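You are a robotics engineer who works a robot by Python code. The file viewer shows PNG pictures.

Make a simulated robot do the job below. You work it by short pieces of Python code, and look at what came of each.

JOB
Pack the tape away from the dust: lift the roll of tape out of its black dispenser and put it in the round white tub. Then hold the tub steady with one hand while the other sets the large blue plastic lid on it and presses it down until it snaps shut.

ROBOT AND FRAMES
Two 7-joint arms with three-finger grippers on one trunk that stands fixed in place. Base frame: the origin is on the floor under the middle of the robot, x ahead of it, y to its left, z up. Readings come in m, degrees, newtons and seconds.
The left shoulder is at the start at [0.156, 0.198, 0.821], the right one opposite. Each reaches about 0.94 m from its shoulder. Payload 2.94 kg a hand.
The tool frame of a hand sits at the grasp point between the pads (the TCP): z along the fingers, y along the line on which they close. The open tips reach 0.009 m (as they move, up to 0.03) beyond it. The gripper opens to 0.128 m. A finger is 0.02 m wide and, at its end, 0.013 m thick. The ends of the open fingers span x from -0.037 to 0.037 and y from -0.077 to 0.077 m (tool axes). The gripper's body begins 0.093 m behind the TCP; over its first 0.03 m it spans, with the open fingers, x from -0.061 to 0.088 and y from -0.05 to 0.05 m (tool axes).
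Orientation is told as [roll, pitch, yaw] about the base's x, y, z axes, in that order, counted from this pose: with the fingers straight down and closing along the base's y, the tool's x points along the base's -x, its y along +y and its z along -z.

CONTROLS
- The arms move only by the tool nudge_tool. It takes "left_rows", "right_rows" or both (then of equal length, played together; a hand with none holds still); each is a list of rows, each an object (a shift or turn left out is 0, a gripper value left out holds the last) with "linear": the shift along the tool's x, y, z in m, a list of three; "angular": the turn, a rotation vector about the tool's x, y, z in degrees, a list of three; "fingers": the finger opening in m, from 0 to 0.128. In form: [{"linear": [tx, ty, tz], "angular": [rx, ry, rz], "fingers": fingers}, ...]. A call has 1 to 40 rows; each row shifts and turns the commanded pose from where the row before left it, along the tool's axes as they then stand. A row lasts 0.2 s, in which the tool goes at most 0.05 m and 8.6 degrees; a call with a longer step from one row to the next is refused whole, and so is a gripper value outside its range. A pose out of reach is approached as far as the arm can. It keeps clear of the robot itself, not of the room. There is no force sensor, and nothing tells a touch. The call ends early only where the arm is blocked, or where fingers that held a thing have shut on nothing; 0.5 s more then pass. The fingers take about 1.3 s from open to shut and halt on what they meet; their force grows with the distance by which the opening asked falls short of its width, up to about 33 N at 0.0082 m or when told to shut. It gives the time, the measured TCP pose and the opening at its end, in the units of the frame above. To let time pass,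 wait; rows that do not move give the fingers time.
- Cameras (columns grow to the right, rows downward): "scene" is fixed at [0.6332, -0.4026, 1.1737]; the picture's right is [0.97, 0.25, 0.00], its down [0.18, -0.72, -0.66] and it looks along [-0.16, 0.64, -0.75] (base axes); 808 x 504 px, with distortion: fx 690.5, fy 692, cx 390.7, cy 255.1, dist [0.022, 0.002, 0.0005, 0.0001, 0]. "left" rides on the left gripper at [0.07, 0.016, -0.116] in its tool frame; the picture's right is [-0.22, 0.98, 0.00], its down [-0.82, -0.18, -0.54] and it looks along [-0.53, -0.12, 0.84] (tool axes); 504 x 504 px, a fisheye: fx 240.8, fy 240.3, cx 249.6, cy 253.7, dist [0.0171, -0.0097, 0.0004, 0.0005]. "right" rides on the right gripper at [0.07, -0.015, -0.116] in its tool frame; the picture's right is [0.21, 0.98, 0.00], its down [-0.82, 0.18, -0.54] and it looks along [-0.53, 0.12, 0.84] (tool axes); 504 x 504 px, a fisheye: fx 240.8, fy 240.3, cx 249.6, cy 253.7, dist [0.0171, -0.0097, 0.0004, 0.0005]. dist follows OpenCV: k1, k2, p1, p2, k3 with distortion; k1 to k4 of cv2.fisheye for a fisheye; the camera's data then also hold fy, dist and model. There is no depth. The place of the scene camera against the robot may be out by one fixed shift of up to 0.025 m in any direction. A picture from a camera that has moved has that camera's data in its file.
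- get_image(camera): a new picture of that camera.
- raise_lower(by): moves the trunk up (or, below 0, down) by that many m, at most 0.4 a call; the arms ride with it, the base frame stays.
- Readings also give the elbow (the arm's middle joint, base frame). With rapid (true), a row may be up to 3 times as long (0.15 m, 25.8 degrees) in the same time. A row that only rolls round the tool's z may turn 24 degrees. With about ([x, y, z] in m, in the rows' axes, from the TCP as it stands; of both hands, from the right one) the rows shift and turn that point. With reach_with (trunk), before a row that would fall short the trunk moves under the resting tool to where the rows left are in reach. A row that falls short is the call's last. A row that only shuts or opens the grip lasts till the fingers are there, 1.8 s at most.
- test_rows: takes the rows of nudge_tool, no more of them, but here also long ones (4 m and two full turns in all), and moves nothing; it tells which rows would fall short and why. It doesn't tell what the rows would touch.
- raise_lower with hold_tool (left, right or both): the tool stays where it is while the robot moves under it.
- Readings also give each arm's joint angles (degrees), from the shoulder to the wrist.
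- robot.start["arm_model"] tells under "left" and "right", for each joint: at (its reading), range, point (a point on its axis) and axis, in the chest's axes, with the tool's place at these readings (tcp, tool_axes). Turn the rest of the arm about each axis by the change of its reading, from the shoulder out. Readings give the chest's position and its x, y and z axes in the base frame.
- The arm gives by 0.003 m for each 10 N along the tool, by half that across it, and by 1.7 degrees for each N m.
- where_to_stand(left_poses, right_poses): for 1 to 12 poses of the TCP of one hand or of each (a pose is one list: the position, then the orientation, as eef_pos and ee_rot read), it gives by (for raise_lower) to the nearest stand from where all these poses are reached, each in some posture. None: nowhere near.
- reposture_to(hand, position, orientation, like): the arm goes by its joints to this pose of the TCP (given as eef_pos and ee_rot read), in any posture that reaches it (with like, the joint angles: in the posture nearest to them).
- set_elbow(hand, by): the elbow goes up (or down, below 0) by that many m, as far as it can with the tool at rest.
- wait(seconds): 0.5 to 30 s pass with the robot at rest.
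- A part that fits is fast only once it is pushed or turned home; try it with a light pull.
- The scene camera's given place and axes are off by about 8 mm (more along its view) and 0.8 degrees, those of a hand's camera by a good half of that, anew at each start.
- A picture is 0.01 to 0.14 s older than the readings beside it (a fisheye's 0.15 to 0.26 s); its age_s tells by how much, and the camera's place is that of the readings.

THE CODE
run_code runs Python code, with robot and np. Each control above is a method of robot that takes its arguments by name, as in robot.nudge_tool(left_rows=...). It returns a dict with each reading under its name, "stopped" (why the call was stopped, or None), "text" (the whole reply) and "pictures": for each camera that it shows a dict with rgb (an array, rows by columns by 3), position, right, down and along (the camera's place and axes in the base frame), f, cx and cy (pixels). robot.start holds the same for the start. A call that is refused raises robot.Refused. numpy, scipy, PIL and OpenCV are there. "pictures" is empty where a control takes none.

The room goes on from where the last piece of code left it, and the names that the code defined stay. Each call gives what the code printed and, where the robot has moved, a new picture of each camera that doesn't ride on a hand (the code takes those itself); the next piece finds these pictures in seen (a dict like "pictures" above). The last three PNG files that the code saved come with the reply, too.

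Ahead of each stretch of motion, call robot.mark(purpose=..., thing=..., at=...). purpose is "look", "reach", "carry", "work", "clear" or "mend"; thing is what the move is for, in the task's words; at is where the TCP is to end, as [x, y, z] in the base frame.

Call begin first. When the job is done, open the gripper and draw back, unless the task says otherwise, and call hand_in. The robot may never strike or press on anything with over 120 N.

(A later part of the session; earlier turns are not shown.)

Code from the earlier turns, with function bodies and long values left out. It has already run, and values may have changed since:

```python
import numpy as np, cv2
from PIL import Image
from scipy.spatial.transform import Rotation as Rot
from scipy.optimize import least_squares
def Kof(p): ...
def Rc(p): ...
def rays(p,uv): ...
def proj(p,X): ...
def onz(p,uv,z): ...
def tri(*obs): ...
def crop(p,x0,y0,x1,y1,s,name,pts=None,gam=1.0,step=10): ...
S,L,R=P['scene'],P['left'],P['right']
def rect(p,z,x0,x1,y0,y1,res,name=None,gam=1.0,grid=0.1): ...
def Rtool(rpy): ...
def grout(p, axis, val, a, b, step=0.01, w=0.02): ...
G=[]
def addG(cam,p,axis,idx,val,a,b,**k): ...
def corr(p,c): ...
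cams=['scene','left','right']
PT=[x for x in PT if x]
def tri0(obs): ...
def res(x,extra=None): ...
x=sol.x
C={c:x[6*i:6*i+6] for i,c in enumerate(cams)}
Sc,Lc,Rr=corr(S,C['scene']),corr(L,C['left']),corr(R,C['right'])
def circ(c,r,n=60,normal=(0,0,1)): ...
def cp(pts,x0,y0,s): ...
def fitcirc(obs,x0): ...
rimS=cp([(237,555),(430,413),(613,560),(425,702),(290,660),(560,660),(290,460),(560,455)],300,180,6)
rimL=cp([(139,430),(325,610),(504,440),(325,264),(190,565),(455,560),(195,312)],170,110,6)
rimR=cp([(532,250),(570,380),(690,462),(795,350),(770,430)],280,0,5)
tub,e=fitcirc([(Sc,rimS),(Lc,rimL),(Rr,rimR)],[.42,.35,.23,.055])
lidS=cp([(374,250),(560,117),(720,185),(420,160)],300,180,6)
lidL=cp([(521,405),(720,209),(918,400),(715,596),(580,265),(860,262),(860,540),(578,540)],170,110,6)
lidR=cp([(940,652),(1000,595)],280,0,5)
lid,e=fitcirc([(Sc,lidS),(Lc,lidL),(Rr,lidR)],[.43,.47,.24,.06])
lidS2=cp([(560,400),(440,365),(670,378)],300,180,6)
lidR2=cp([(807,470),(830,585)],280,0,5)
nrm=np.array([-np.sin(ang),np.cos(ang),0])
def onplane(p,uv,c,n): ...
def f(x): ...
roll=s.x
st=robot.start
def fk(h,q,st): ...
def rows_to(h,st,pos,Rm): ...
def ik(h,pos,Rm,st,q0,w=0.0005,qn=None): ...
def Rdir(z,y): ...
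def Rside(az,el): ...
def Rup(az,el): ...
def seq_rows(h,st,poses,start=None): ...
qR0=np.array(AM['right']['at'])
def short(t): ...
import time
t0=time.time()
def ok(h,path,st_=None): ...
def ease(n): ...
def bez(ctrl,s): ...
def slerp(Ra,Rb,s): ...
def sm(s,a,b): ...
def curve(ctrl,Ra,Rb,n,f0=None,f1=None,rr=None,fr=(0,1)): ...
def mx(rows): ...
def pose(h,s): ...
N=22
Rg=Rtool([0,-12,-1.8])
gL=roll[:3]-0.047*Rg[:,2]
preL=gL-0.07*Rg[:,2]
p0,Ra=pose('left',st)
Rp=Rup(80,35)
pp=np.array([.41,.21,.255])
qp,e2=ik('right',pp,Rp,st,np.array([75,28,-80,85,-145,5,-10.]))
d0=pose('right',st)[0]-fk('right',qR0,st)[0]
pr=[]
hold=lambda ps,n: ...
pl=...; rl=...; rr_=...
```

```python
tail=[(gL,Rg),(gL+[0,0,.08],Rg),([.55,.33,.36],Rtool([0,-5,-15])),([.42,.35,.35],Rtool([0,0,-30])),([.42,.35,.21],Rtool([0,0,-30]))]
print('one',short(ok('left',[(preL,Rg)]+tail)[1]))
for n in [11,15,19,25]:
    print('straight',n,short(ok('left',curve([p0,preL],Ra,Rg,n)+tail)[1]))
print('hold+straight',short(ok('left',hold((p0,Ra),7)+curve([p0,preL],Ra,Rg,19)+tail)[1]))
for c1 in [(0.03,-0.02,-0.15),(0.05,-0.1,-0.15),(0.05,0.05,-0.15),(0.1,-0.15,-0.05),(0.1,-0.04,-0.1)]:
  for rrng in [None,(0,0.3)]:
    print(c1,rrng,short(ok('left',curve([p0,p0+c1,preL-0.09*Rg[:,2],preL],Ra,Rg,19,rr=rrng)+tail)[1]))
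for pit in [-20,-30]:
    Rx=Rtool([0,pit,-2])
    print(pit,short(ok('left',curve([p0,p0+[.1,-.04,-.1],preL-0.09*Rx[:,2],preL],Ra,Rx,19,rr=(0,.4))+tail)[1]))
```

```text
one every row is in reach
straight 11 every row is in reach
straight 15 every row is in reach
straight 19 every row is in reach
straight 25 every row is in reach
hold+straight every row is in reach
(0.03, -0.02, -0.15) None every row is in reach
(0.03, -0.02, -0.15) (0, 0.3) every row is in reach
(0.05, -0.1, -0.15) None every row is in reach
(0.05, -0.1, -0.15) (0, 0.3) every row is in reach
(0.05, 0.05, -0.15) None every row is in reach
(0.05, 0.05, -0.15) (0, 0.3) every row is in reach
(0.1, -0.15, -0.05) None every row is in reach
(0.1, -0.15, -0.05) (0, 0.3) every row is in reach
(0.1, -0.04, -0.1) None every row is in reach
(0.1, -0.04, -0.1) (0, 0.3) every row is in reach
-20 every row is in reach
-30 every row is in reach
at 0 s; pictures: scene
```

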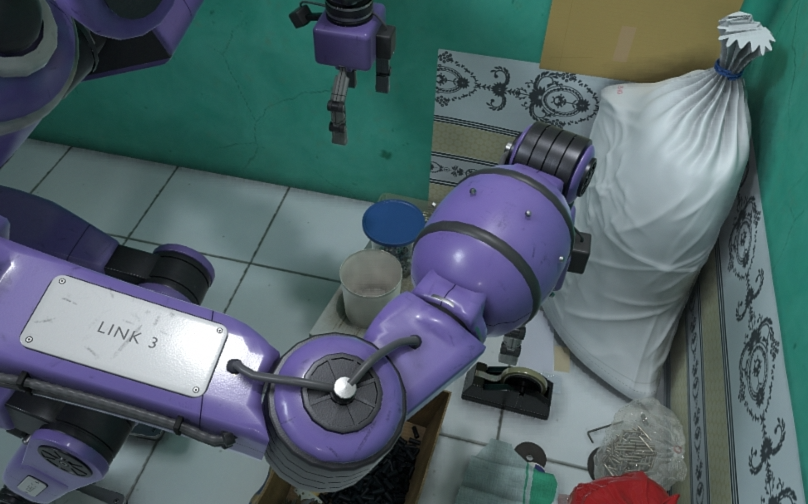

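```python
c1=np.array([0.02,-0.01,-0.19])
ctrl=[p0,p0+c1,preL-0.14*Rg[:,2],preL]
pl=[]
NL=29
for t in np.linspace(0,1,NL+1)[1:]:
    u=t**1.5; e=u*u*(3-2*u)
    pl.append((bez(ctrl,e),slerp(Ra,Rg,e),0.128+(0.046-0.128)*np.clip((e-.15)/.75,0,1)))
rl=seq_rows('left',st,pl); rr_=seq_rows('right',st,pr+hold(pr[-1],NL-22))
print(mx(rl),mx(rr_))
for a,b in list(zip(pl,pr+hold(pr[-1],NL-22)))[::2]: print(a[0].round(3),b[0].round(3),round(np.linalg.norm(a[0]-b[0]),3))
print(robot.test_rows(left_rows=rl,right_rows=rr_)['text'])
for k in [0,3,6]: print(k,short(ok('left',hold((p0,Ra),k)+pl+tail)[1]))
Rm=Rup(80,16); g=np.array([.42,.35,.175])
print(short(ok('right',pr+hold(pr[-1],7)+[(g-0.075*Rm[:,2],Rm),(g,Rm)])[1]))
```

```text
(np.float64(0.0333), np.float64(0.76)) (np.float64(0.0268), np.float64(7.79))
[0.387 0.41  0.536] [0.674 0.136 0.482] 0.4
[0.387 0.409 0.535] [0.67  0.14  0.461] 0.398
[0.388 0.409 0.528] [0.662 0.146 0.423] 0.394
[0.39  0.408 0.515] [0.645 0.155 0.378] 0.385
[0.396 0.406 0.494] [0.619 0.166 0.333] 0.366
[0.408 0.401 0.466] [0.584 0.177 0.294] 0.333
[0.429 0.393 0.433] [0.543 0.188 0.267] 0.287
[0.461 0.38  0.397] [0.5   0.197 0.253] 0.236
[0.506 0.363 0.361] [0.46  0.204 0.249] 0.2
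[0.558 0.344 0.325] [0.429 0.208 0.251] 0.201
[0.61  0.326 0.29 ] [0.412 0.21  0.254] 0.232
[0.653 0.312 0.254] [0.41  0.21  0.255] 0.263
[0.681 0.303 0.22 ] [0.41  0.21  0.255] 0.288
[0.694 0.3   0.192] [0.41  0.21  0.255] 0.304
[0.697 0.3   0.18 ] [0.41  0.21  0.255] 0.31
left hand would fall short: row 23, 24, 25, 26, 27, 28 (row 23: joint 1, 2 at its end (1 is at the shoulder); short by 0.011 m and 0.0 degrees; another posture of the arm reaches the last pose; with reach_with the robot looks for a place from which the rows are in reach)
0 left hand would fall short: row 23, 24, 25, 26, 27, 28, 29, 30, 31, 32 (row 23: joint 1, 2 at its end (1 is at the shoulder); short by 0.011 m and 0.0 degrees; another posture of the arm reaches the l
3 left hand would fall short: row 26, 27, 28, 29, 30, 31, 32, 33, 34, 35 (row 26: joint 1, 2 at its end (1 is at the shoulder); short by 0.011 m and 0.0 degrees; another posture of the arm reaches the l
6 left hand would fall short: row 29, 30, 31, 32, 33, 34, 35, 36, 37, 38 (row 29: joint 1, 2 at its end (1 is at the shoulder); short by 0.011 m and 0.0 degrees; another posture of the arm reaches the l
every row is in reach
at 0 s; pictures: scene
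```

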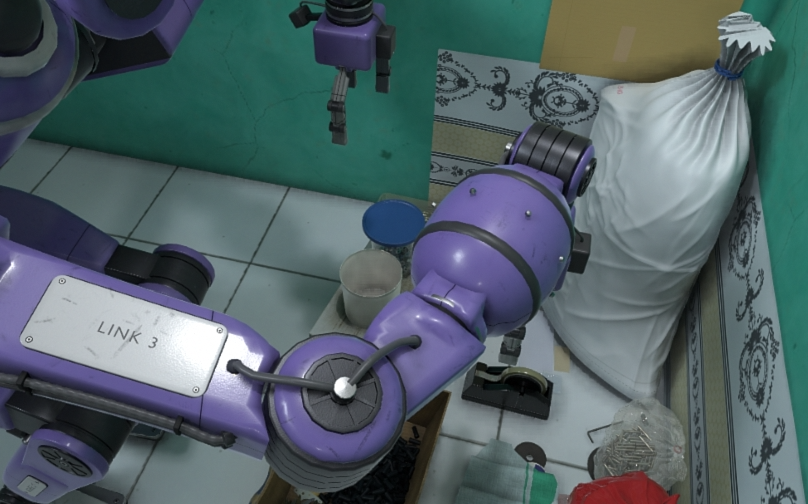

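```python
rr_=seq_rows('right',st,pr)
t=robot.test_rows(right_rows=rr_)['text']; print(t)
if t.startswith('every'):
    robot.mark(purpose='reach',thing='round white tub',at=pp.tolist())
    s1=robot.nudge_tool(right_rows=rr_); print(s1['text'])
def pic(c):
    return robot.get_image(camera=c)['pictures'][c]
def save(p,name,s=2):
    im=Image.fromarray(p['rgb']); im.resize((im.width*s,im.height*s),Image.LANCZOS).save(name)
S1,R1=pic('scene'),pic('right'); save(S1,'a.png'); save(R1,'b.png')
```

```text
every row is in reach
clock: 4.9
left_eef_pos: [0.3867, 0.4096, 0.5366]
left_ee_rot: [0.0, 0.0, -0.1]
left_opening: 0.1281
left_joint angles: [-23.7, 76.8, 59.1, 136.9, 83.5, -82.1, 31.2]
left_elbow: [0.0827, 0.558, 0.824]
right_eef_pos: [0.4119, 0.2107, 0.254]
right_ee_rot: [0.3, 54.9, -99.6]
right_opening: 0.1279
right_joint angles: [51.2, 24.5, -52.1, 97.9, -144.1, 32.4, -28.0]
right_elbow: [0.2324, -0.2802, 0.4556]
right joints allow a turn about the tool's z of: [0.0, -180.0]
trunk travel left (down, up): [-0.036, 0.511]
chest position: [0.1485, -0.0008, 0.8269]
chest axes: [[0.6755, 0.0, -0.7373], [0.0, 1.0, 0.0], [0.7373, 0.0, 0.6755]]
at 5 s; pictures: scene, a.png, b.png
```

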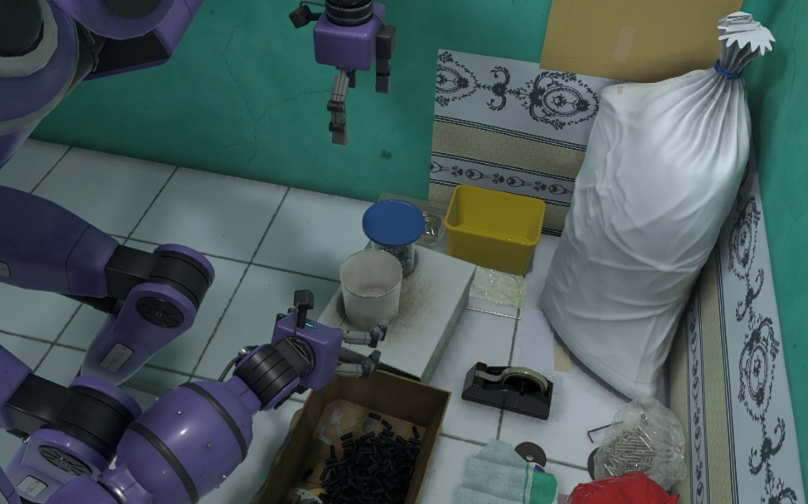

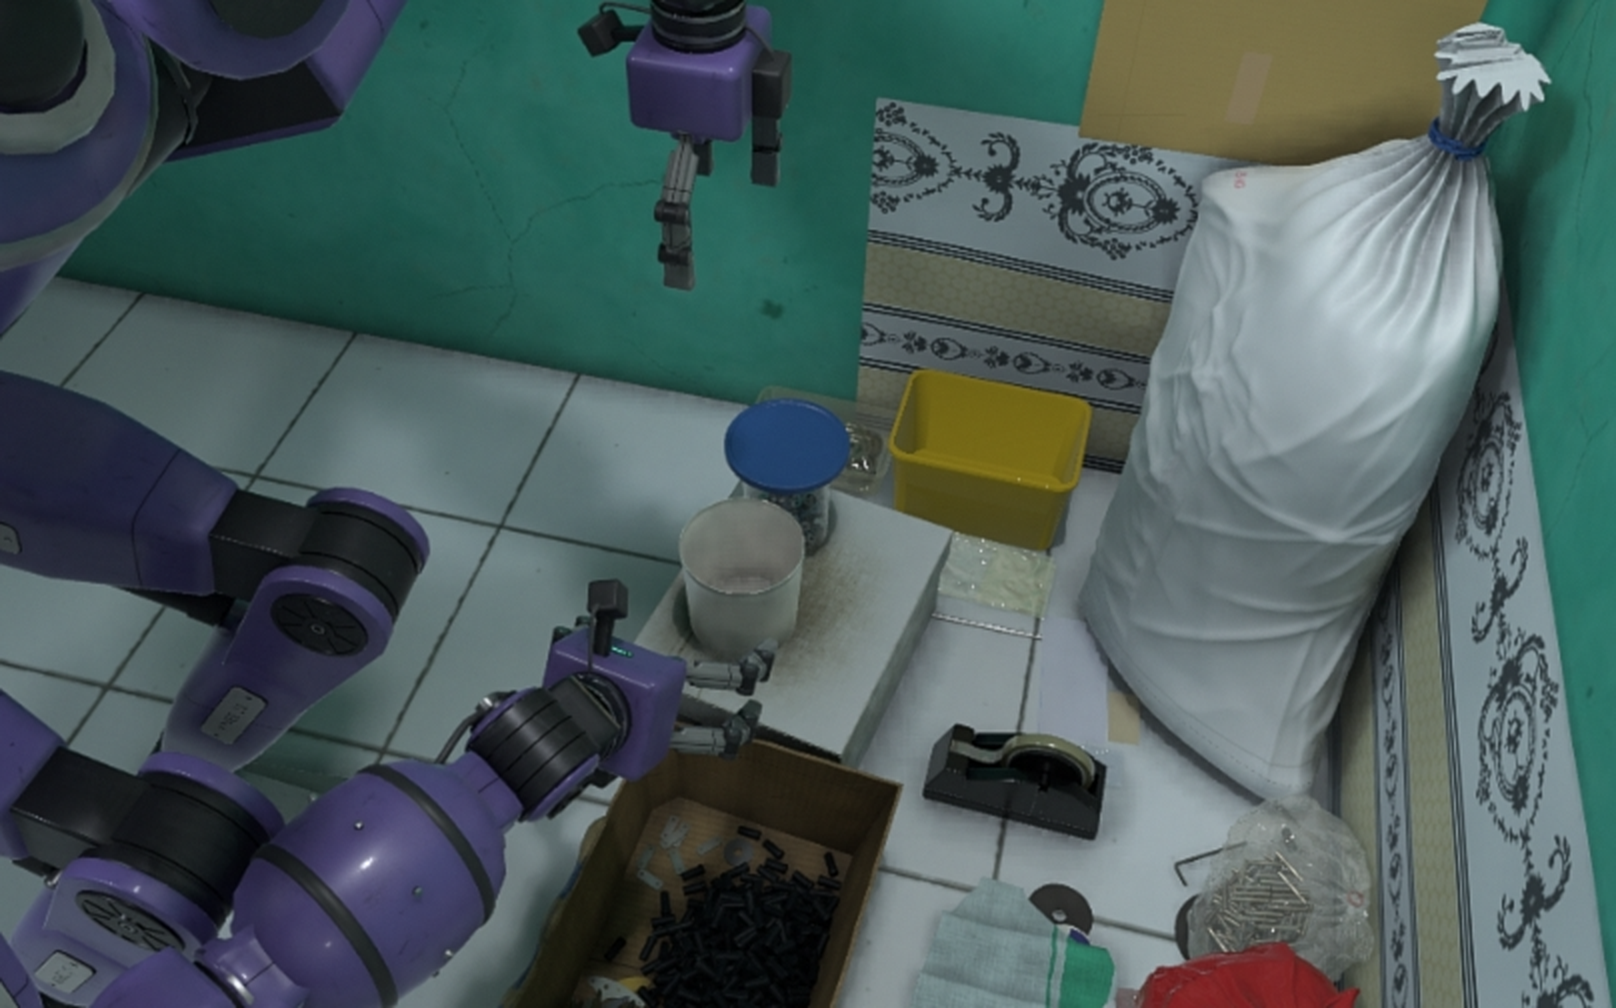

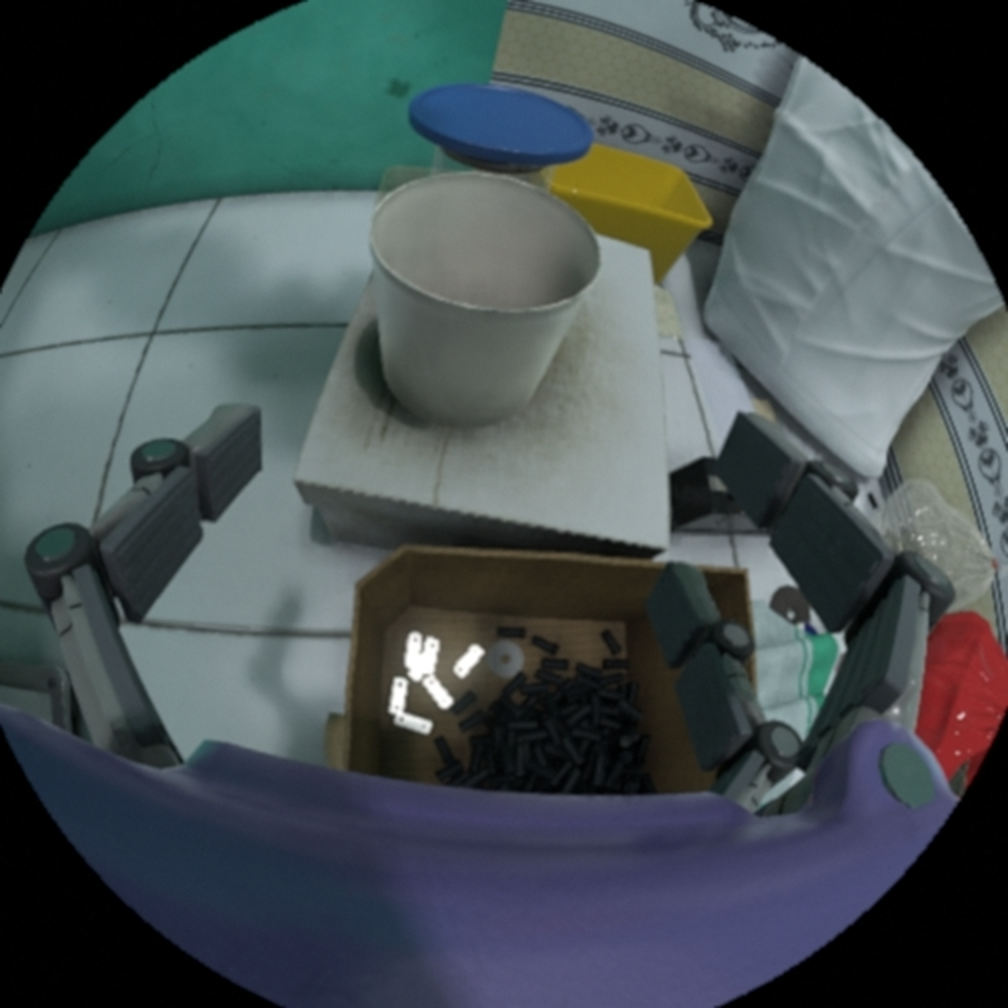

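```python
p0,Ra=pose('left',s1)
ctrl=[p0,p0+[0.09,-0.02,-0.13],preL-0.07*Rg[:,2],preL]
for n in [15,19,23]: print(n,short(ok('left',curve(ctrl,Ra,Rg,n)+tail,s1)[1]))
pl=curve(ctrl,Ra,Rg,16,0.128,0.046,fr=(0.1,0.95))
rl=seq_rows('left',s1,pl); print(mx(rl))
g_,t=ok('left',pl+tail,s1); print(t)
if g_:
    robot.mark(purpose='reach',thing='roll of tape',at=gL.tolist())
    s2=robot.nudge_tool(left_rows=rl); print(s2['text'])
    S2,L2,R2=pic('scene'),pic('left'),pic('right'); save(L2,'a.png'); crop(S2,420,220,620,440,5,'b.png',gam=.7)
```

```text
15 every row is in reach
19 every row is in reach
23 every row is in reach
(np.float64(0.0455), np.float64(1.13))
left hand would fall short: row 12, 13, 14, 15, 16, 17, 18, 19 (row 12: joint 1, 2 at its end (1 is at the shoulder); short by 0.021 m and 0.0 degrees; another posture of the arm reaches the last pose; with reach_with the robot looks for a place from which the rows are in reach)
at 5 s; pictures: scene
```

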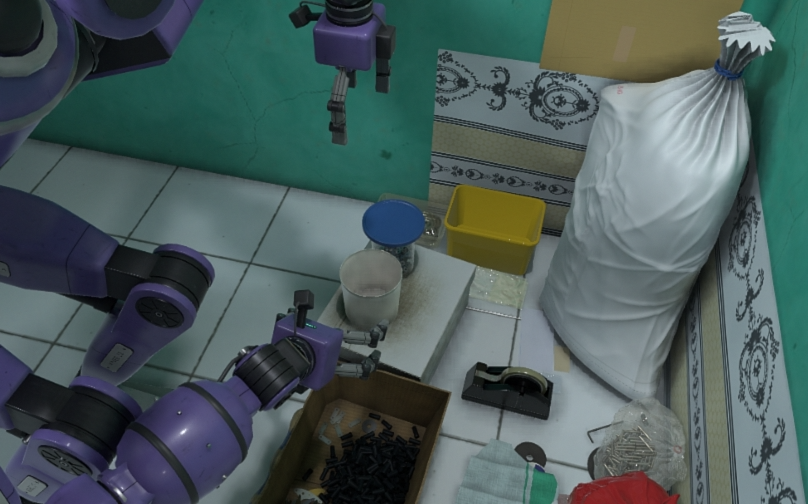

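```python
base=curve(ctrl,Ra,Rg,16)
print('16 none',short(ok('left',base,s1)[1]))
print('15 f',short(ok('left',curve(ctrl,Ra,Rg,15,0.128,0.046,fr=(0.1,0.95)),s1)[1]))
for k in [0,4,8,11,13,15]:
    b=[(p,R_,0.046 if i==k else None) for i,(p,R_,_) in enumerate(base)]
    print('f at',k,short(ok('left',b,s1)[1]))
b=[(p,R_,0.128) for i,(p,R_,_) in enumerate(base)]
print('f const',short(ok('left',b,s1)[1]))
```

```text
16 none every row is in reach
15 f left hand would fall short: row 11, 12, 13, 14, 15 (row 11: joint 1, 2 at its end (1 is at the shoulder); short by 0.012 m and 0.0 degrees; another posture of the arm reaches the last pose; with reach
f at 0 every row is in reach
f at 4 every row is in reach
f at 8 left hand would fall short: row 12, 13, 14, 15, 16 (row 12: joint 1, 2 at its end (1 is at the shoulder); short by 0.022 m and 0.0 degrees; another posture of the arm reaches the last pose; with reach
f at 11 left hand would fall short: row 12, 13, 14, 15, 16 (row 12: joint 1, 2 at its end (1 is at the shoulder); short by 0.022 m and 1.0 degrees; another posture of the arm reaches the last pose; with reach
f at 13 every row is in reach
f at 15 every row is in reach
f const every row is in reach
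at 5 s; pictures: scene
```

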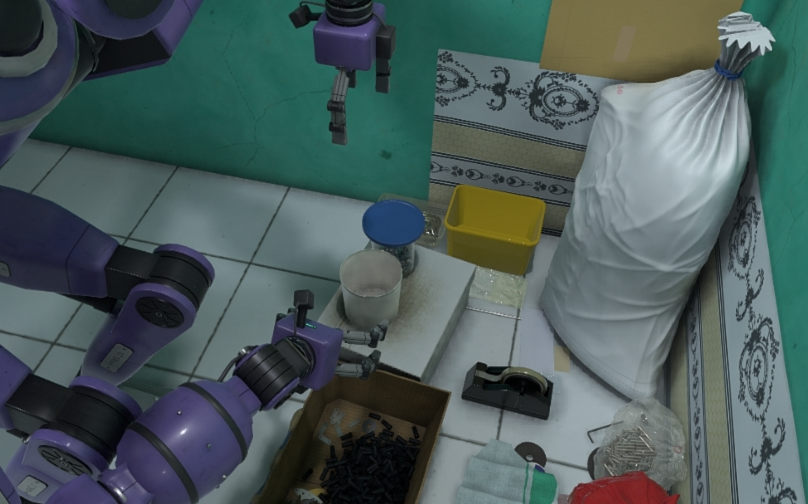

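```python
def withf(path,f,k=0): return [(x[0],x[1],f if i==k else None) for i,x in enumerate(path)]
pl=withf(curve(ctrl,Ra,Rg,17),0.046)
rl=seq_rows('left',s1,pl); print(mx(rl))
g_,t=ok('left',pl,s1); print(t, ok('left',pl+tail,s1)[1])
if g_:
    robot.mark(purpose='reach',thing='roll of tape',at=gL.tolist())
    s2=robot.nudge_tool(left_rows=rl); print(s2['text'])
    S2,L2,R2=pic('scene'),pic('left'),pic('right'); save(L2,'a.png'); crop(S2,420,220,620,440,5,'b.png',gam=.7)
```

```text
(np.float64(0.043), np.float64(1.07))
every row is in reach every row is in reach
clock: 9.3
left_eef_pos: [0.6954, 0.3016, 0.1804]
left_ee_rot: [0.1, -11.8, -1.7]
left_opening: 0.0455
left_joint angles: [65.5, 47.3, -28.9, 66.9, 43.6, -59.2, 20.5]
left_elbow: [0.3485, 0.3884, 0.5458]
right_eef_pos: [0.412, 0.2105, 0.2538]
right_ee_rot: [0.3, 54.9, -99.6]
right_opening: 0.1279
right_joint angles: [51.1, 24.4, -52.0, 97.8, -144.0, 32.5, -28.3]
right_elbow: [0.2324, -0.2802, 0.4556]
left joints allow a turn about the tool's z of: [210.0, -220.0]
trunk travel left (down, up): [-0.036, 0.511]
chest position: [0.1485, -0.0008, 0.8271]
chest axes: [[0.6756, 0.0, -0.7373], [0.0, 1.0, 0.0], [0.7373, 0.0, 0.6756]]
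at 9 s; pictures: scene, a.png, b.png
```

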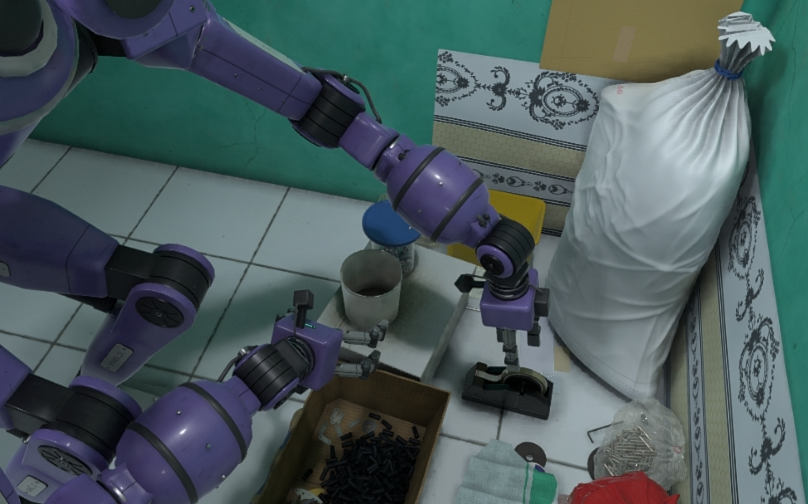

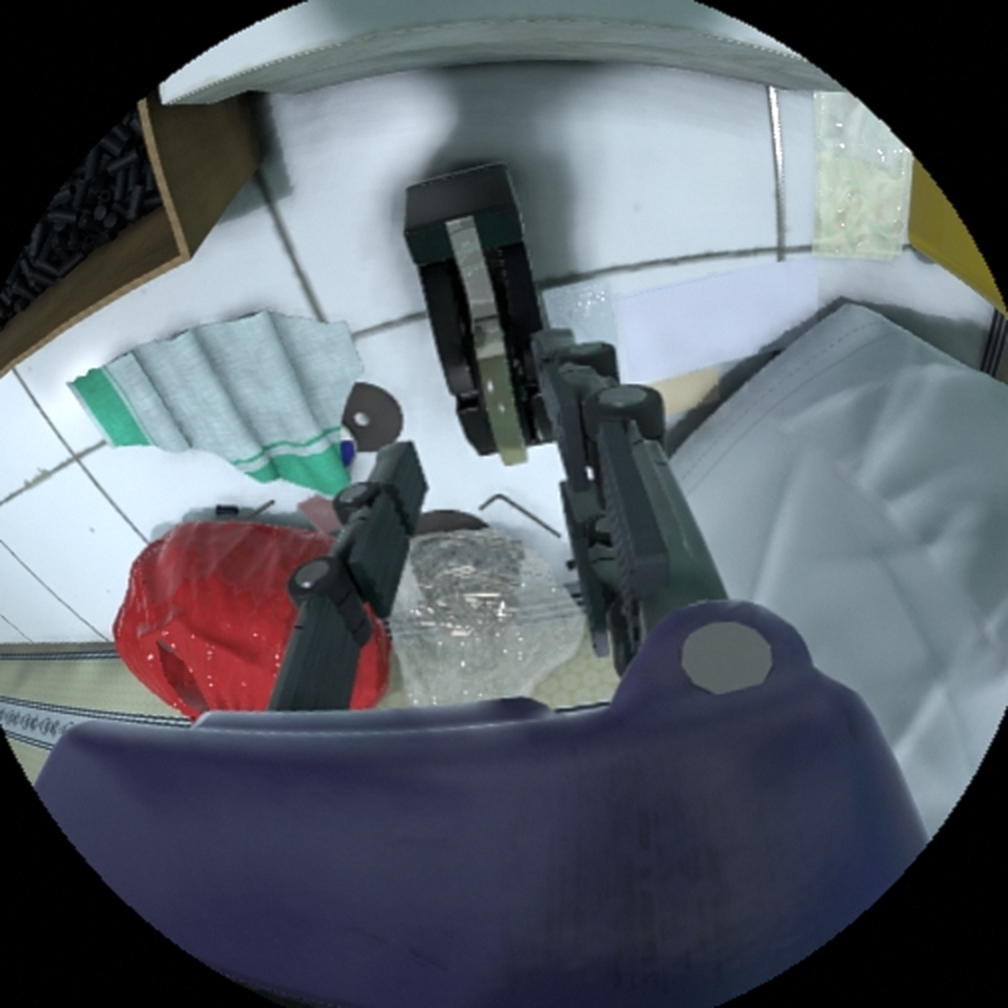

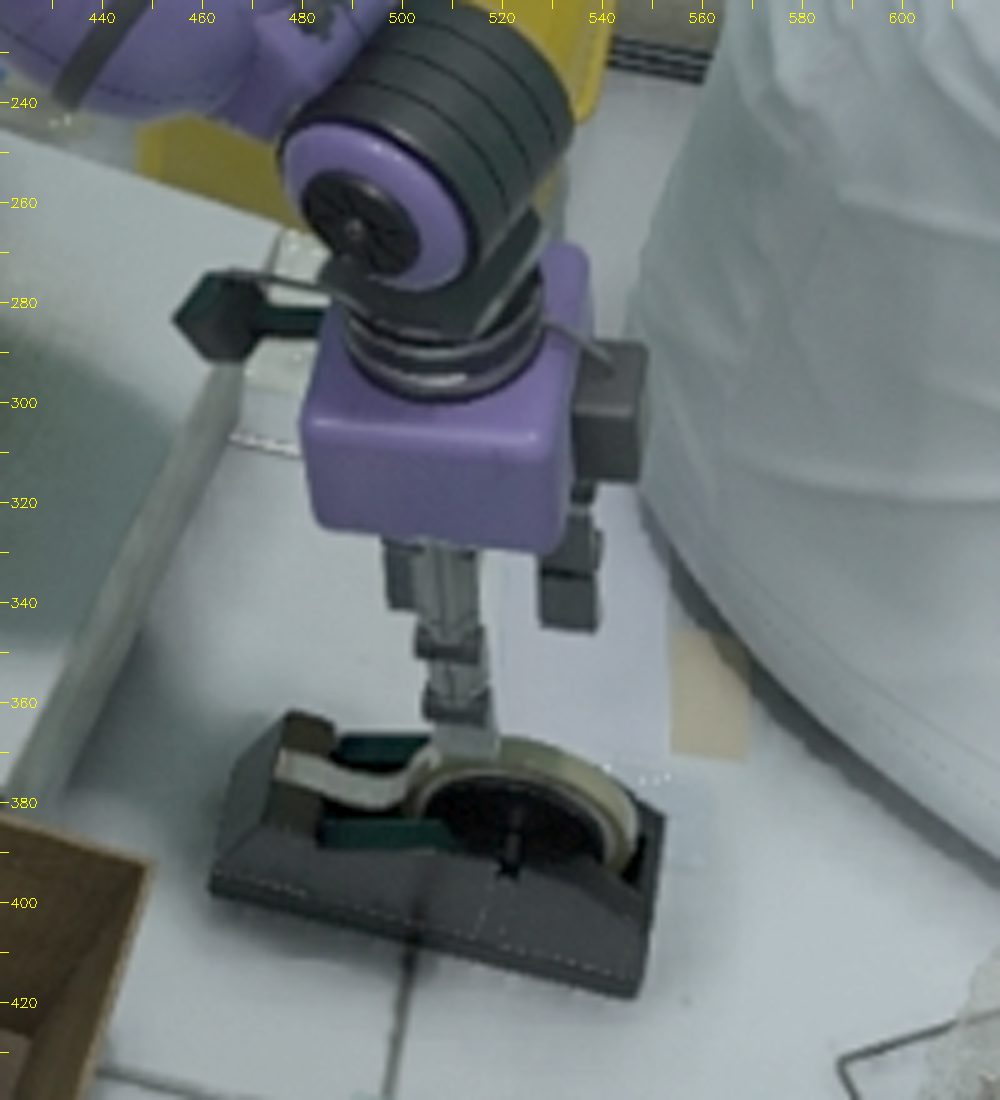

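```python
def tips(h,s,op=None,ext=0.009):
    p,Rm=pose(h,s); o=(s[h+'_opening'] if op is None else op)/2
    T=[(x,-o,ext) for x in(-.01,.01)]+[(x,o,ext) for x in(-.037,-.017,.017,.037)]
    return np.array(T)@Rm.T+p
L2c=corr(L2,C['left'])
Q=[circ(roll[:3]+k*nrm*roll[4]/2,roll[3],60,nrm) for k in(-1,1)]+[roll[:3]+np.outer(np.linspace(-.025,.025,11),nrm),tips('left',s2,ext=0.03)]
crop(L2c,180,70,320,260,6,'a.png',Q,gam=.6)
crop(Lc,110,140,390,290,5,'b.png',[tips('left',st)],gam=.6)
crop(corr(R1,C['right']),90,180,400,320,5,'c.png',[tips('right',s1)],gam=.6)
print(proj(Lc,tips('left',st)).round(1),proj(L,tips('left',st)).round(1))
print(proj(corr(R1,C['right']),tips('right',s1)).round(1),proj(R1,tips('right',s1)).round(1))
```

```text
[[164.9 271.7]
 [153.6 248.3]
 [348.4 270.8]
 [348.8 247.5]
 [347.9 200.2]
 [346.  168.1]] [[160.2 273.7]
 [148.2 249.5]
 [350.2 272.4]
 [350.9 248.3]
 [350.5 199.2]
 [348.7 165.7]]
[[141.4 238.8]
 [141.2 208.1]
 [326.4 303.8]
 [338.1 282.7]
 [359.8 239.6]
 [373.1 210.2]] [[147.  236.4]
 [147.3 207.1]
 [324.4 300.1]
 [335.4 279.4]
 [355.8 237.8]
 [368.4 209.6]]
at 9 s; pictures: a.png, b.png, c.png
```

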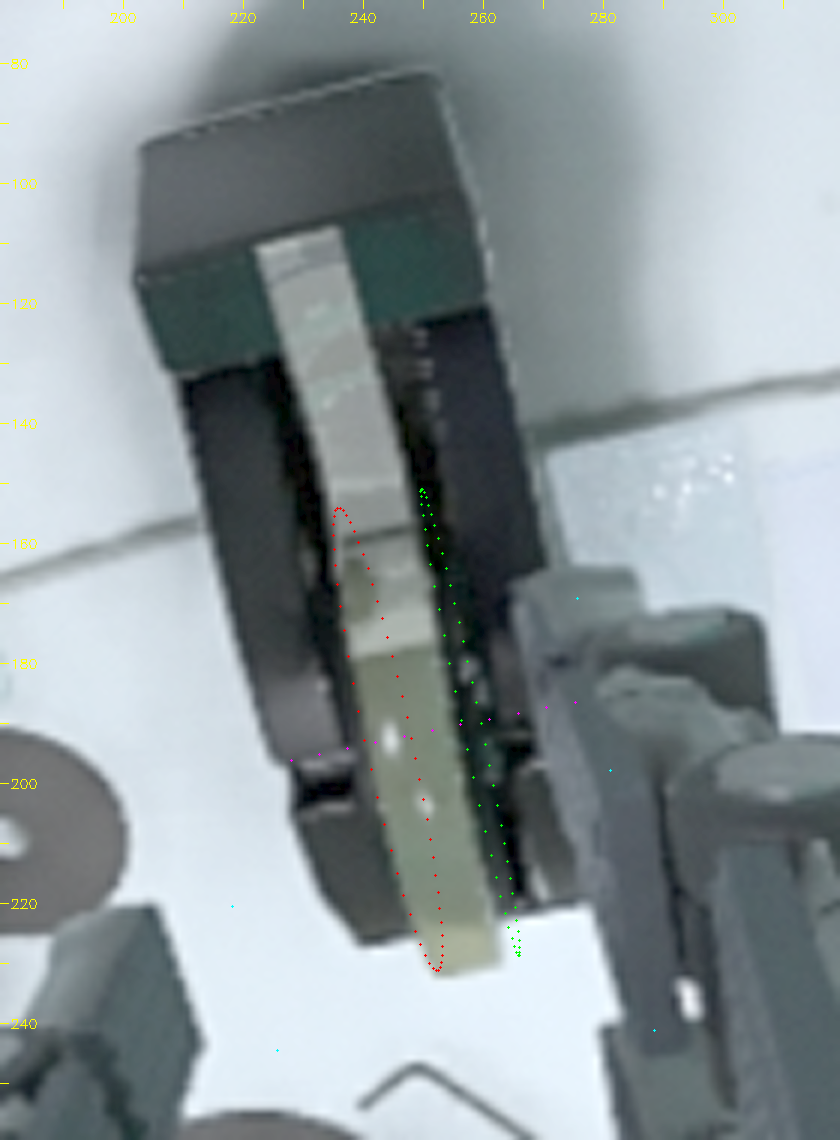

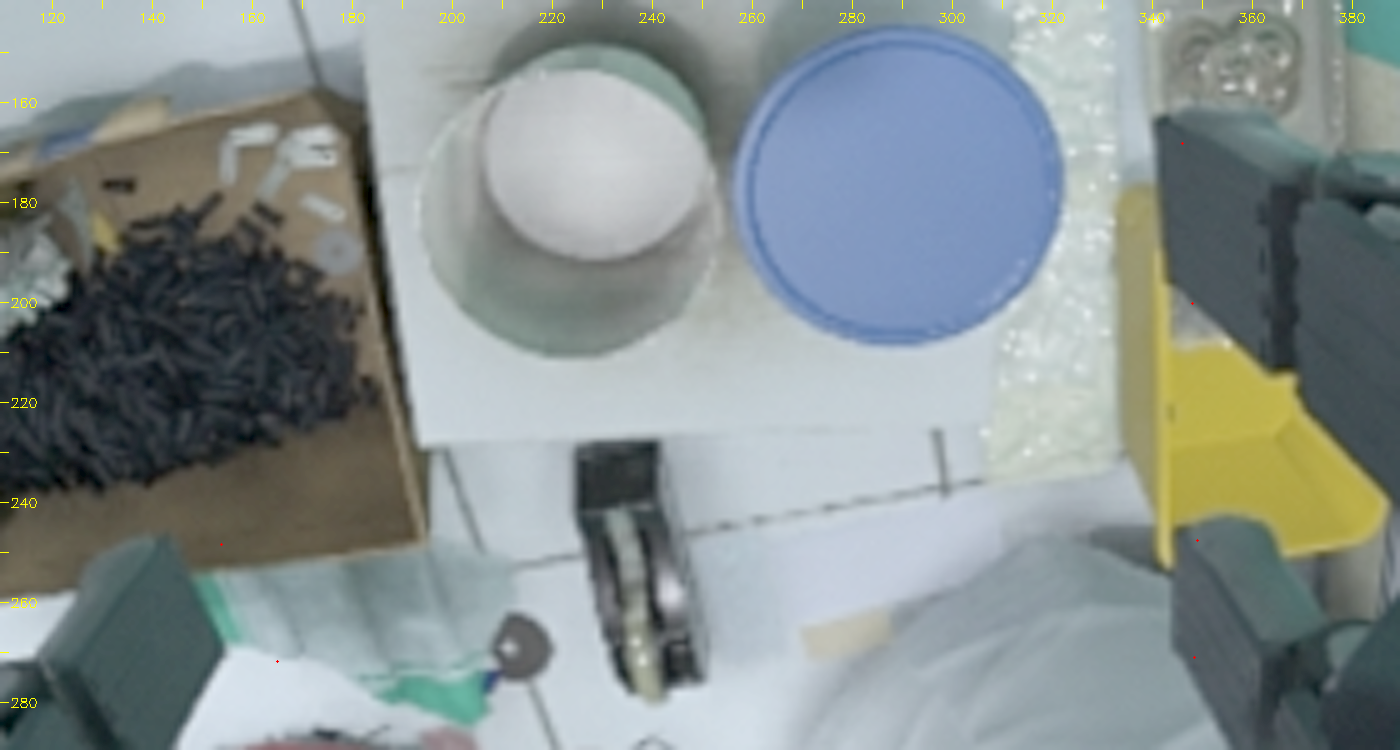

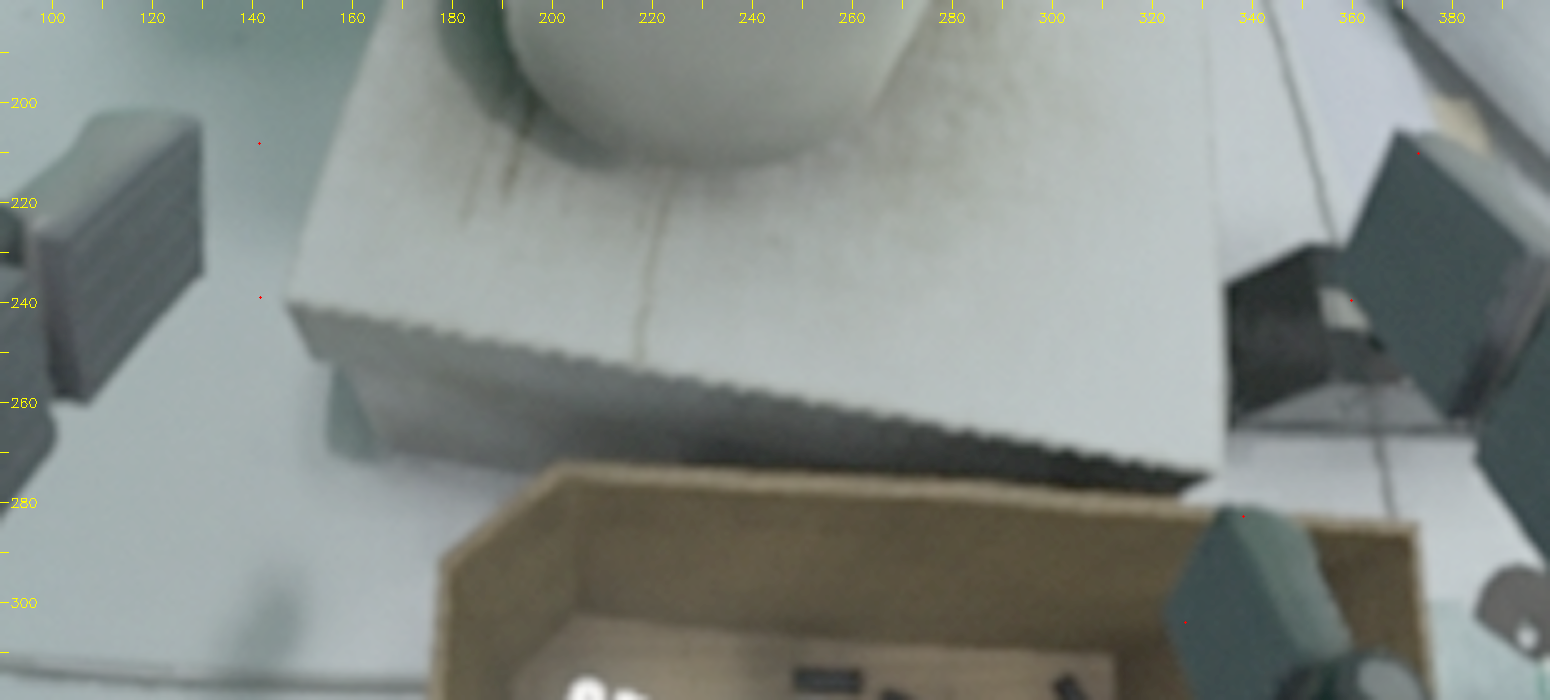

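```python
def addG2(cam,p,axis,idx,a,b,**k):
    val=(x[18] if axis=='x' else x[19])+idx*0.3
    uv=grout(corr(p,C[cam]),axis,val,a,b,w=0.014,**k)
    if len(uv): G.append((cam,p,axis,idx,uv))
    return len(uv)
print([addG2('left',L2,*a) for a in [('x',2,0.345,0.48),('x',2,0.215,0.255),('y',1,0.60,0.675),('x',2,-0.25,-0.13),('y',0,0.62,0.68),('y',0,0.71,0.79)]])
print([addG2('right',R1,*a) for a in [('y',2,0.12,0.3),('y',2,-0.1,0.07),('x',0,0.52,0.72),('x',0,0.3,0.47),('y',1,0.17,0.31),('x',2,0.39,0.47),('x',2,0.235,0.265)]])
print([addG2('scene',S1,*a) for a in [('x',2,0.38,0.48),('x',0,0.22,0.38),('y',1,-0.03,0.07)]])
rect(corr(L2,C['left']),0,0.55,0.98,0.1,0.6,0.0005,'a.png',grid=.05)
crop(R1,170,30,360,230,6,'b.png',gam=.8)
crop(S1,260,190,490,400,5,'c.png',gam=.7)
```

```text
[14, 5, 8, 12, 7, 9]
[18, 17, 20, 17, 14, 8, 4]
[10, 16, 7]
at 9 s; pictures: a.png, b.png, c.png
```

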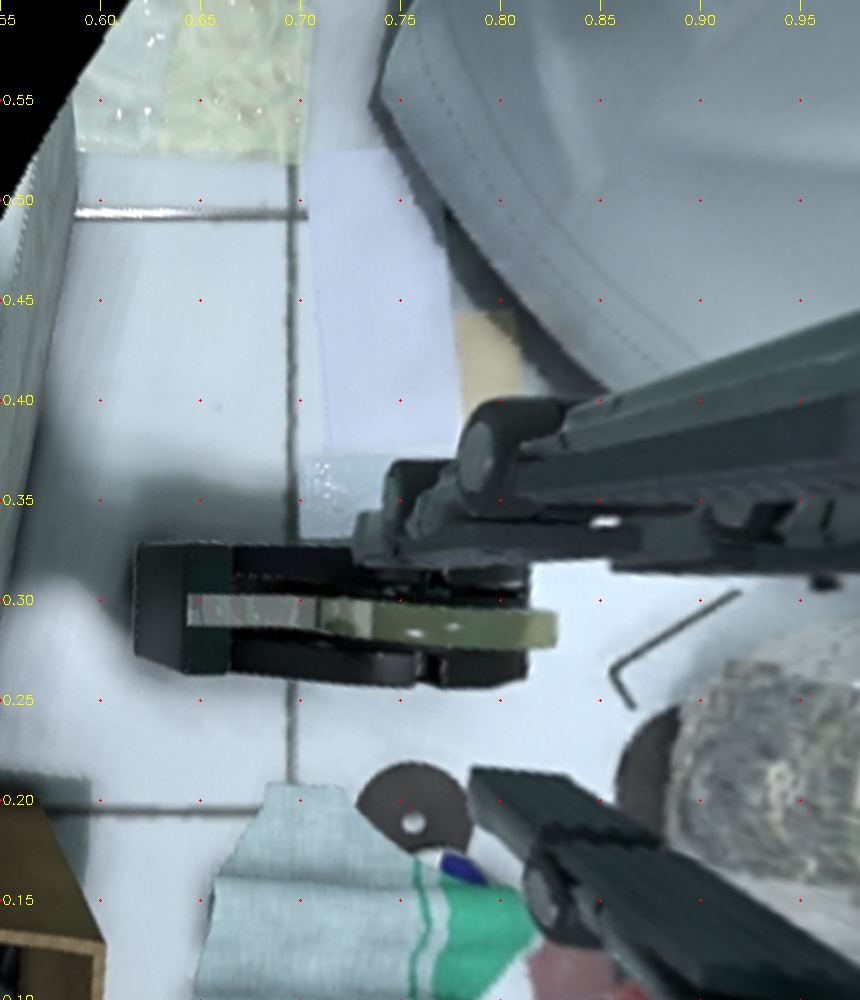

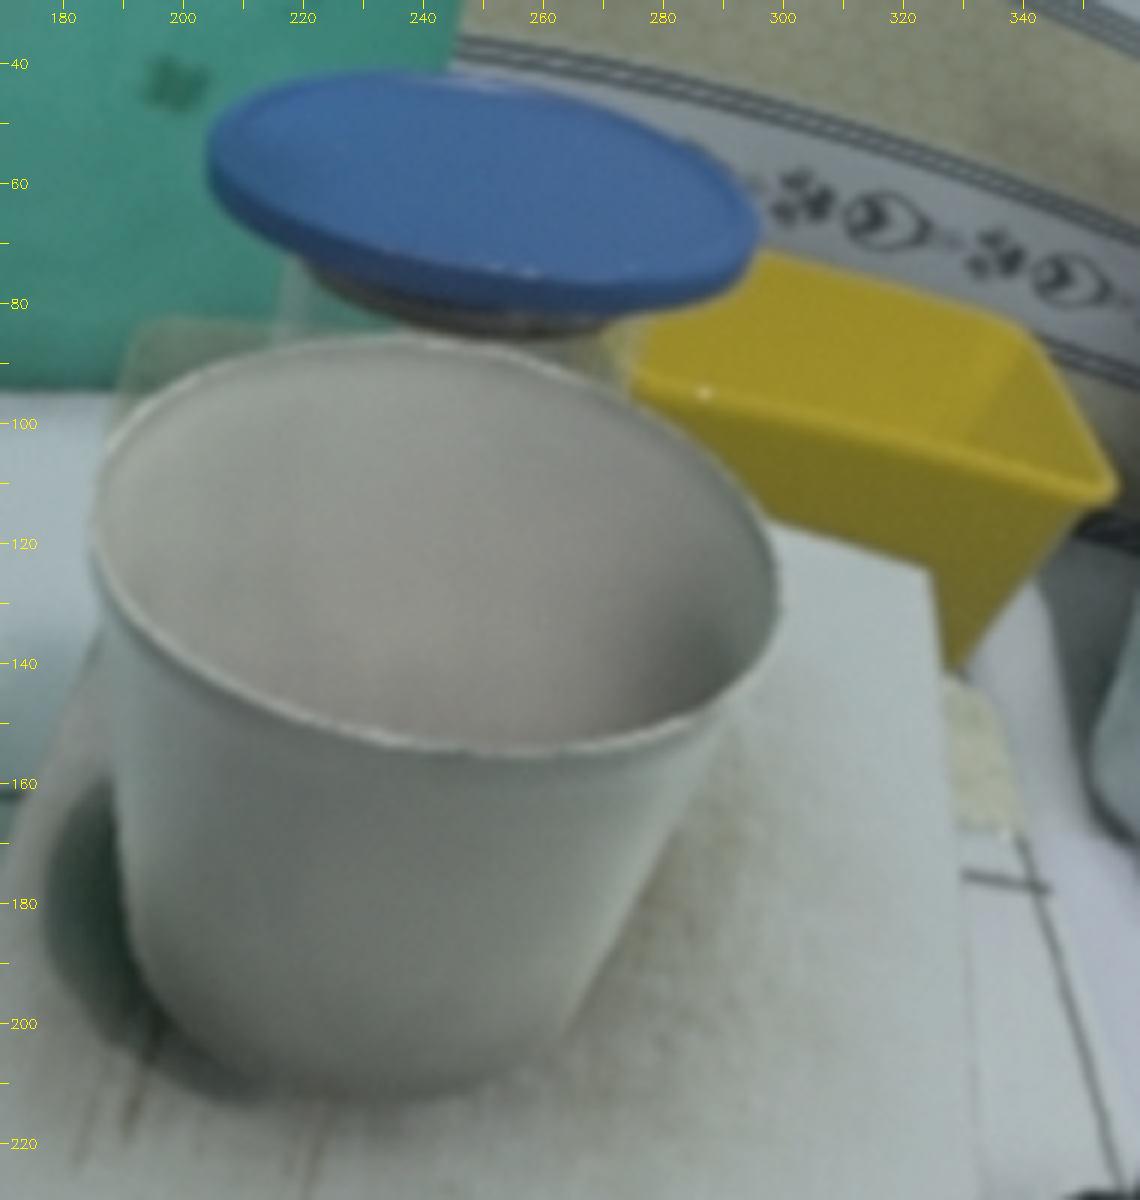

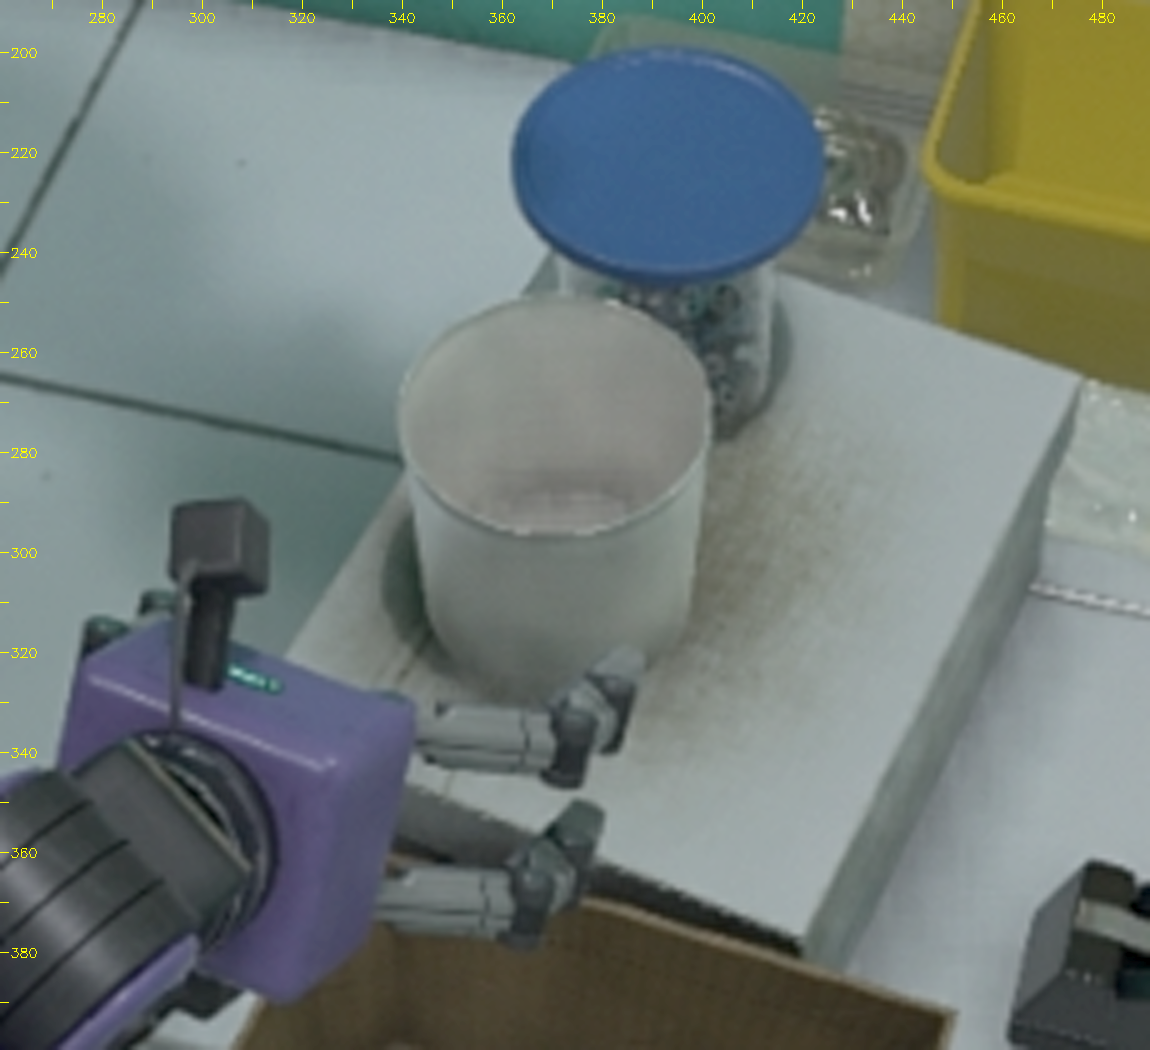

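```python
def c1_(pt,x0,y0,s): return cp([pt],x0,y0,s)[0]
L2o=corr(L2,C['left'])
def fromrect(px,py): return proj(L2o,[0.55+px*0.0005,0.6-py*0.0005,0])[0]
PT0=[list(o) for o in PT]
PT=[list(o) for o in PT0]
PT[0]+=[('right',R1,c1_((286,303),90,180,5))]
PT[1]+=[('right',R1,c1_((1222,474),90,180,5)),('scene',S1,c1_((803,938),260,190,5))]
PT[2]+=[('left',L2,c1_((141,146),180,70,6))]
PT[8]+=[('left',L2,fromrect(612,672))]
del PT[4:6]
PT.append([('scene',S1,c1_((1083,376),260,190,5)),('right',R1,c1_((932,570),170,30,6)),('left',L,(307,224)),('right',R,(417,167))])
PT.append([('scene',S,c1_((258,228),450,350,10)),('right',R,c1_((555,272),280,125,12)),('left',L,c1_((342,318),205,215,12)),('left',L2,c1_((298,236),180,70,6))])
PT.append([('scene',S1,c1_((957,1012),260,190,5)),('right',R1,c1_((1418,522),90,180,5)),('right',R,c1_((86,617),280,0,5)),('left',L,c1_((152,832),170,110,6)),('left',L2,fromrect(105,942))])
FT=[('left',L,st,[None,c1_((165,538),110,140,5),c1_((1172,640),110,140,5),c1_((1172,528),110,140,5),c1_((1168,280),110,140,5),c1_((1157,120),110,140,5)]),
    ('right',R1,s1,[c1_((204,272),90,180,5),c1_((201,122),90,180,5),c1_((1166,605),90,180,5),c1_((1222,507),90,180,5),c1_((1333,272),90,180,5),c1_((1398,132),90,180,5)]),
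    ('left',L2,s2,[c1_((205,1046),180,70,6),c1_((158,906),180,70,6),c1_((600,1140),180,70,6)*np.nan,c1_((598,1026),180,70,6),None,c1_((508,595),180,70,6)])]
FT[0][3][0]=c1_((224,650),110,140,5); FT[2][3][2]=None
rimR1=cp([(92,520),(130,420),(250,352),(420,333),(560,366),(690,445),(760,525),(783,600),(745,688),(640,742),(510,757),(370,742),(220,690),(125,610)],170,30,6)
lidR1top=cp([(260,92),(380,71),(520,82),(640,120),(730,180)],170,30,6)
lidR1bot=cp([(240,215),(320,270),(440,305),(570,316),(690,305)],170,30,6)
CIR={'rim':[('scene',S,rimS),('left',L,rimL),('right',R,rimR),('right',R1,rimR1)],
     'lidtop':[('scene',S,lidS),('left',L,lidL),('right',R,lidR),('right',R1,lidR1top)],
     'lidbot':[('scene',S,lidS2),('right',R,lidR2),('right',R1,lidR1bot)]}
def res2(y,wf=1.0):
    r=[res(y[:22])]; Cc={c:y[6*i:6*i+6] for i,c in enumerate(cams)}
    cs={'rim':y[22:26],'lidtop':y[26:30],'lidbot':np.r_[y[26:28],y[30],y[29]+0.0005]}
    for k,ob in CIR.items():
        for c,p,uv in ob: r.append((np.linalg.norm(onz(corr(p,Cc[c]),uv,cs[k][2])[:,:2]-cs[k][:2],axis=1)-cs[k][3])/0.001)
    for j,(c,p,s_,uvs) in enumerate(FT):
        q=proj(corr(p,Cc[c]),tips(c,s_,op=s_[c+'_opening']+y[33],ext=y[31] if s_[c+'_opening']>0.1 else y[32]))
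        for a,b in zip(q,uvs):
            if b is not None: r.append(wf*(a-b)/1.5)
    r.append([(y[31]-0.009)/0.002,(y[32]-0.03)/0.002,y[33]/0.002])
    return np.concatenate(r)
for wf in [0.01,1.0]:
    y=np.r_[x,tub,lid,0.238,0.009,0.03,0]
    sol=least_squares(res2,y,loss='soft_l1',x_scale=0.01,args=(wf,)); y=sol.x
    C2={c:y[6*i:6*i+6] for i,c in enumerate(cams)}
    for c in cams: print(c,np.round(C2[c][:3]*1000,1),np.round(np.degrees(C2[c][3:]),2))
    print(y[18:].round(4),sol.cost); print(sol.fun[-35:].round(1))
for o in PT: print(tri(*[(corr(p,C2[c]),uv) for c,p,uv in o]))
```

```text
scene [10.6  5.8 -7.2] [-0.08  0.27 -0.32]
left [ 5.9  2.4 -8. ] [ 0.06 -0.51 -0.03]
right [3.1 1.2 6.5] [-0.13  0.2   0.27]
[ 0.0954 -0.1012 -0.0017  0.3007  0.4214  0.3549  0.233   0.0562  0.4325
  0.4754  0.247   0.0589  0.2393  0.009   0.03    0.    ] 81.2835940566915
[ 0. -0.  0. -0. -0.  0. -0.  0. -0.  0. -0.  0.  0. -0.  0. -0. -0. -0.
 -0. -0. -0.  0. -0. -0.  0. -0.  0. -0.  0. -0.  0. -0. -0. -0.  0.]
scene [11.3  5.6 -6. ] [-0.09  0.26 -0.3 ]
left [ 6.2  2.5 -7.5] [ 0.05 -0.51 -0.02]
right [4.3 0.6 7.2] [-0.18  0.13  0.25]
[ 0.0961 -0.1006 -0.0019  0.3005  0.422   0.3551  0.2329  0.0561  0.4331
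  0.4756  0.2467  0.0589  0.239   0.0088  0.0284  0.0046] 97.05242551020311
[ 0.7  0.4  0.9 -0.  -0.3  0.4 -0.3 -0.4 -0.9  1.  -1.   0.9  1.   0.2
  0.8 -0.2  1.   0.2  1.2 -1.   0.6  1.2  0.7  0.1  0.8  0.3  0.6 -0.1
  3.  -0.6  3.8 -0.9 -0.1 -0.8  2.3]
(array([0.3250228 , 0.27350966, 0.12098981]), [array([0.2, 0.4]), array([0.2, 0.1]), array([-0.1, -0.4]), array([ 0. , -0.6])])
(array([0.54404987, 0.2313035 , 0.12487158]), [array([-0.1,  0.1]), array([0.5, 0.4]), array([-0.2,  0.5]), array([-0.3,  0.1])])
(array([0.61881775, 0.27939811, 0.00429153]), [array([ 0.1, -0.3]), array([-0.4, -0. ]), array([ 0.3, -0.2])])
(array([0.78222916, 0.27600674, 0.00355788]), [array([-0.1,  0.1]), array([0. , 0.1])])
(array([0.78600749, 0.38983336, 0.00108273]), [array([ 0.1, -0. ]), array([-0.2, -0.1]), array([0.1, 0.1])])
(array([0.81389173, 0.39173747, 0.00136778]), [array([0.1, 0. ]), array([-0.2, -0.1]), array([0.1, 0.2])])
(array([0.85789184, 0.27136488, 0.00245499]), [array([ 0.1, -0. ]), array([-0.5,  0. ]), array([-0.1, -0.1]), array([ 1.2, -0.1])])
(array([0.59568786, 0.5133671 , 0.12557078]), [array([-0.4, -0.2]), array([-0.4,  0.6]), array([0.4, 0.9]), array([-0. , -0.4])])
(array([0.63549501, 0.30669789, 0.06145779]), [array([-0.3, -0.2]), array([-0.3,  0.6]), array([-0.1, -0.1]), array([ 0.2, -0.7])])
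(array([0.60187062, 0.21649259, 0.12518837]), [array([-0.3, -0.3]), array([-0.6,  0.7]), array([-0.2,  0.4]), array([0.5, 0.4]), array([-1.2, -0.6])])
at 9 s; pictures: none, as the robot has not moved
```

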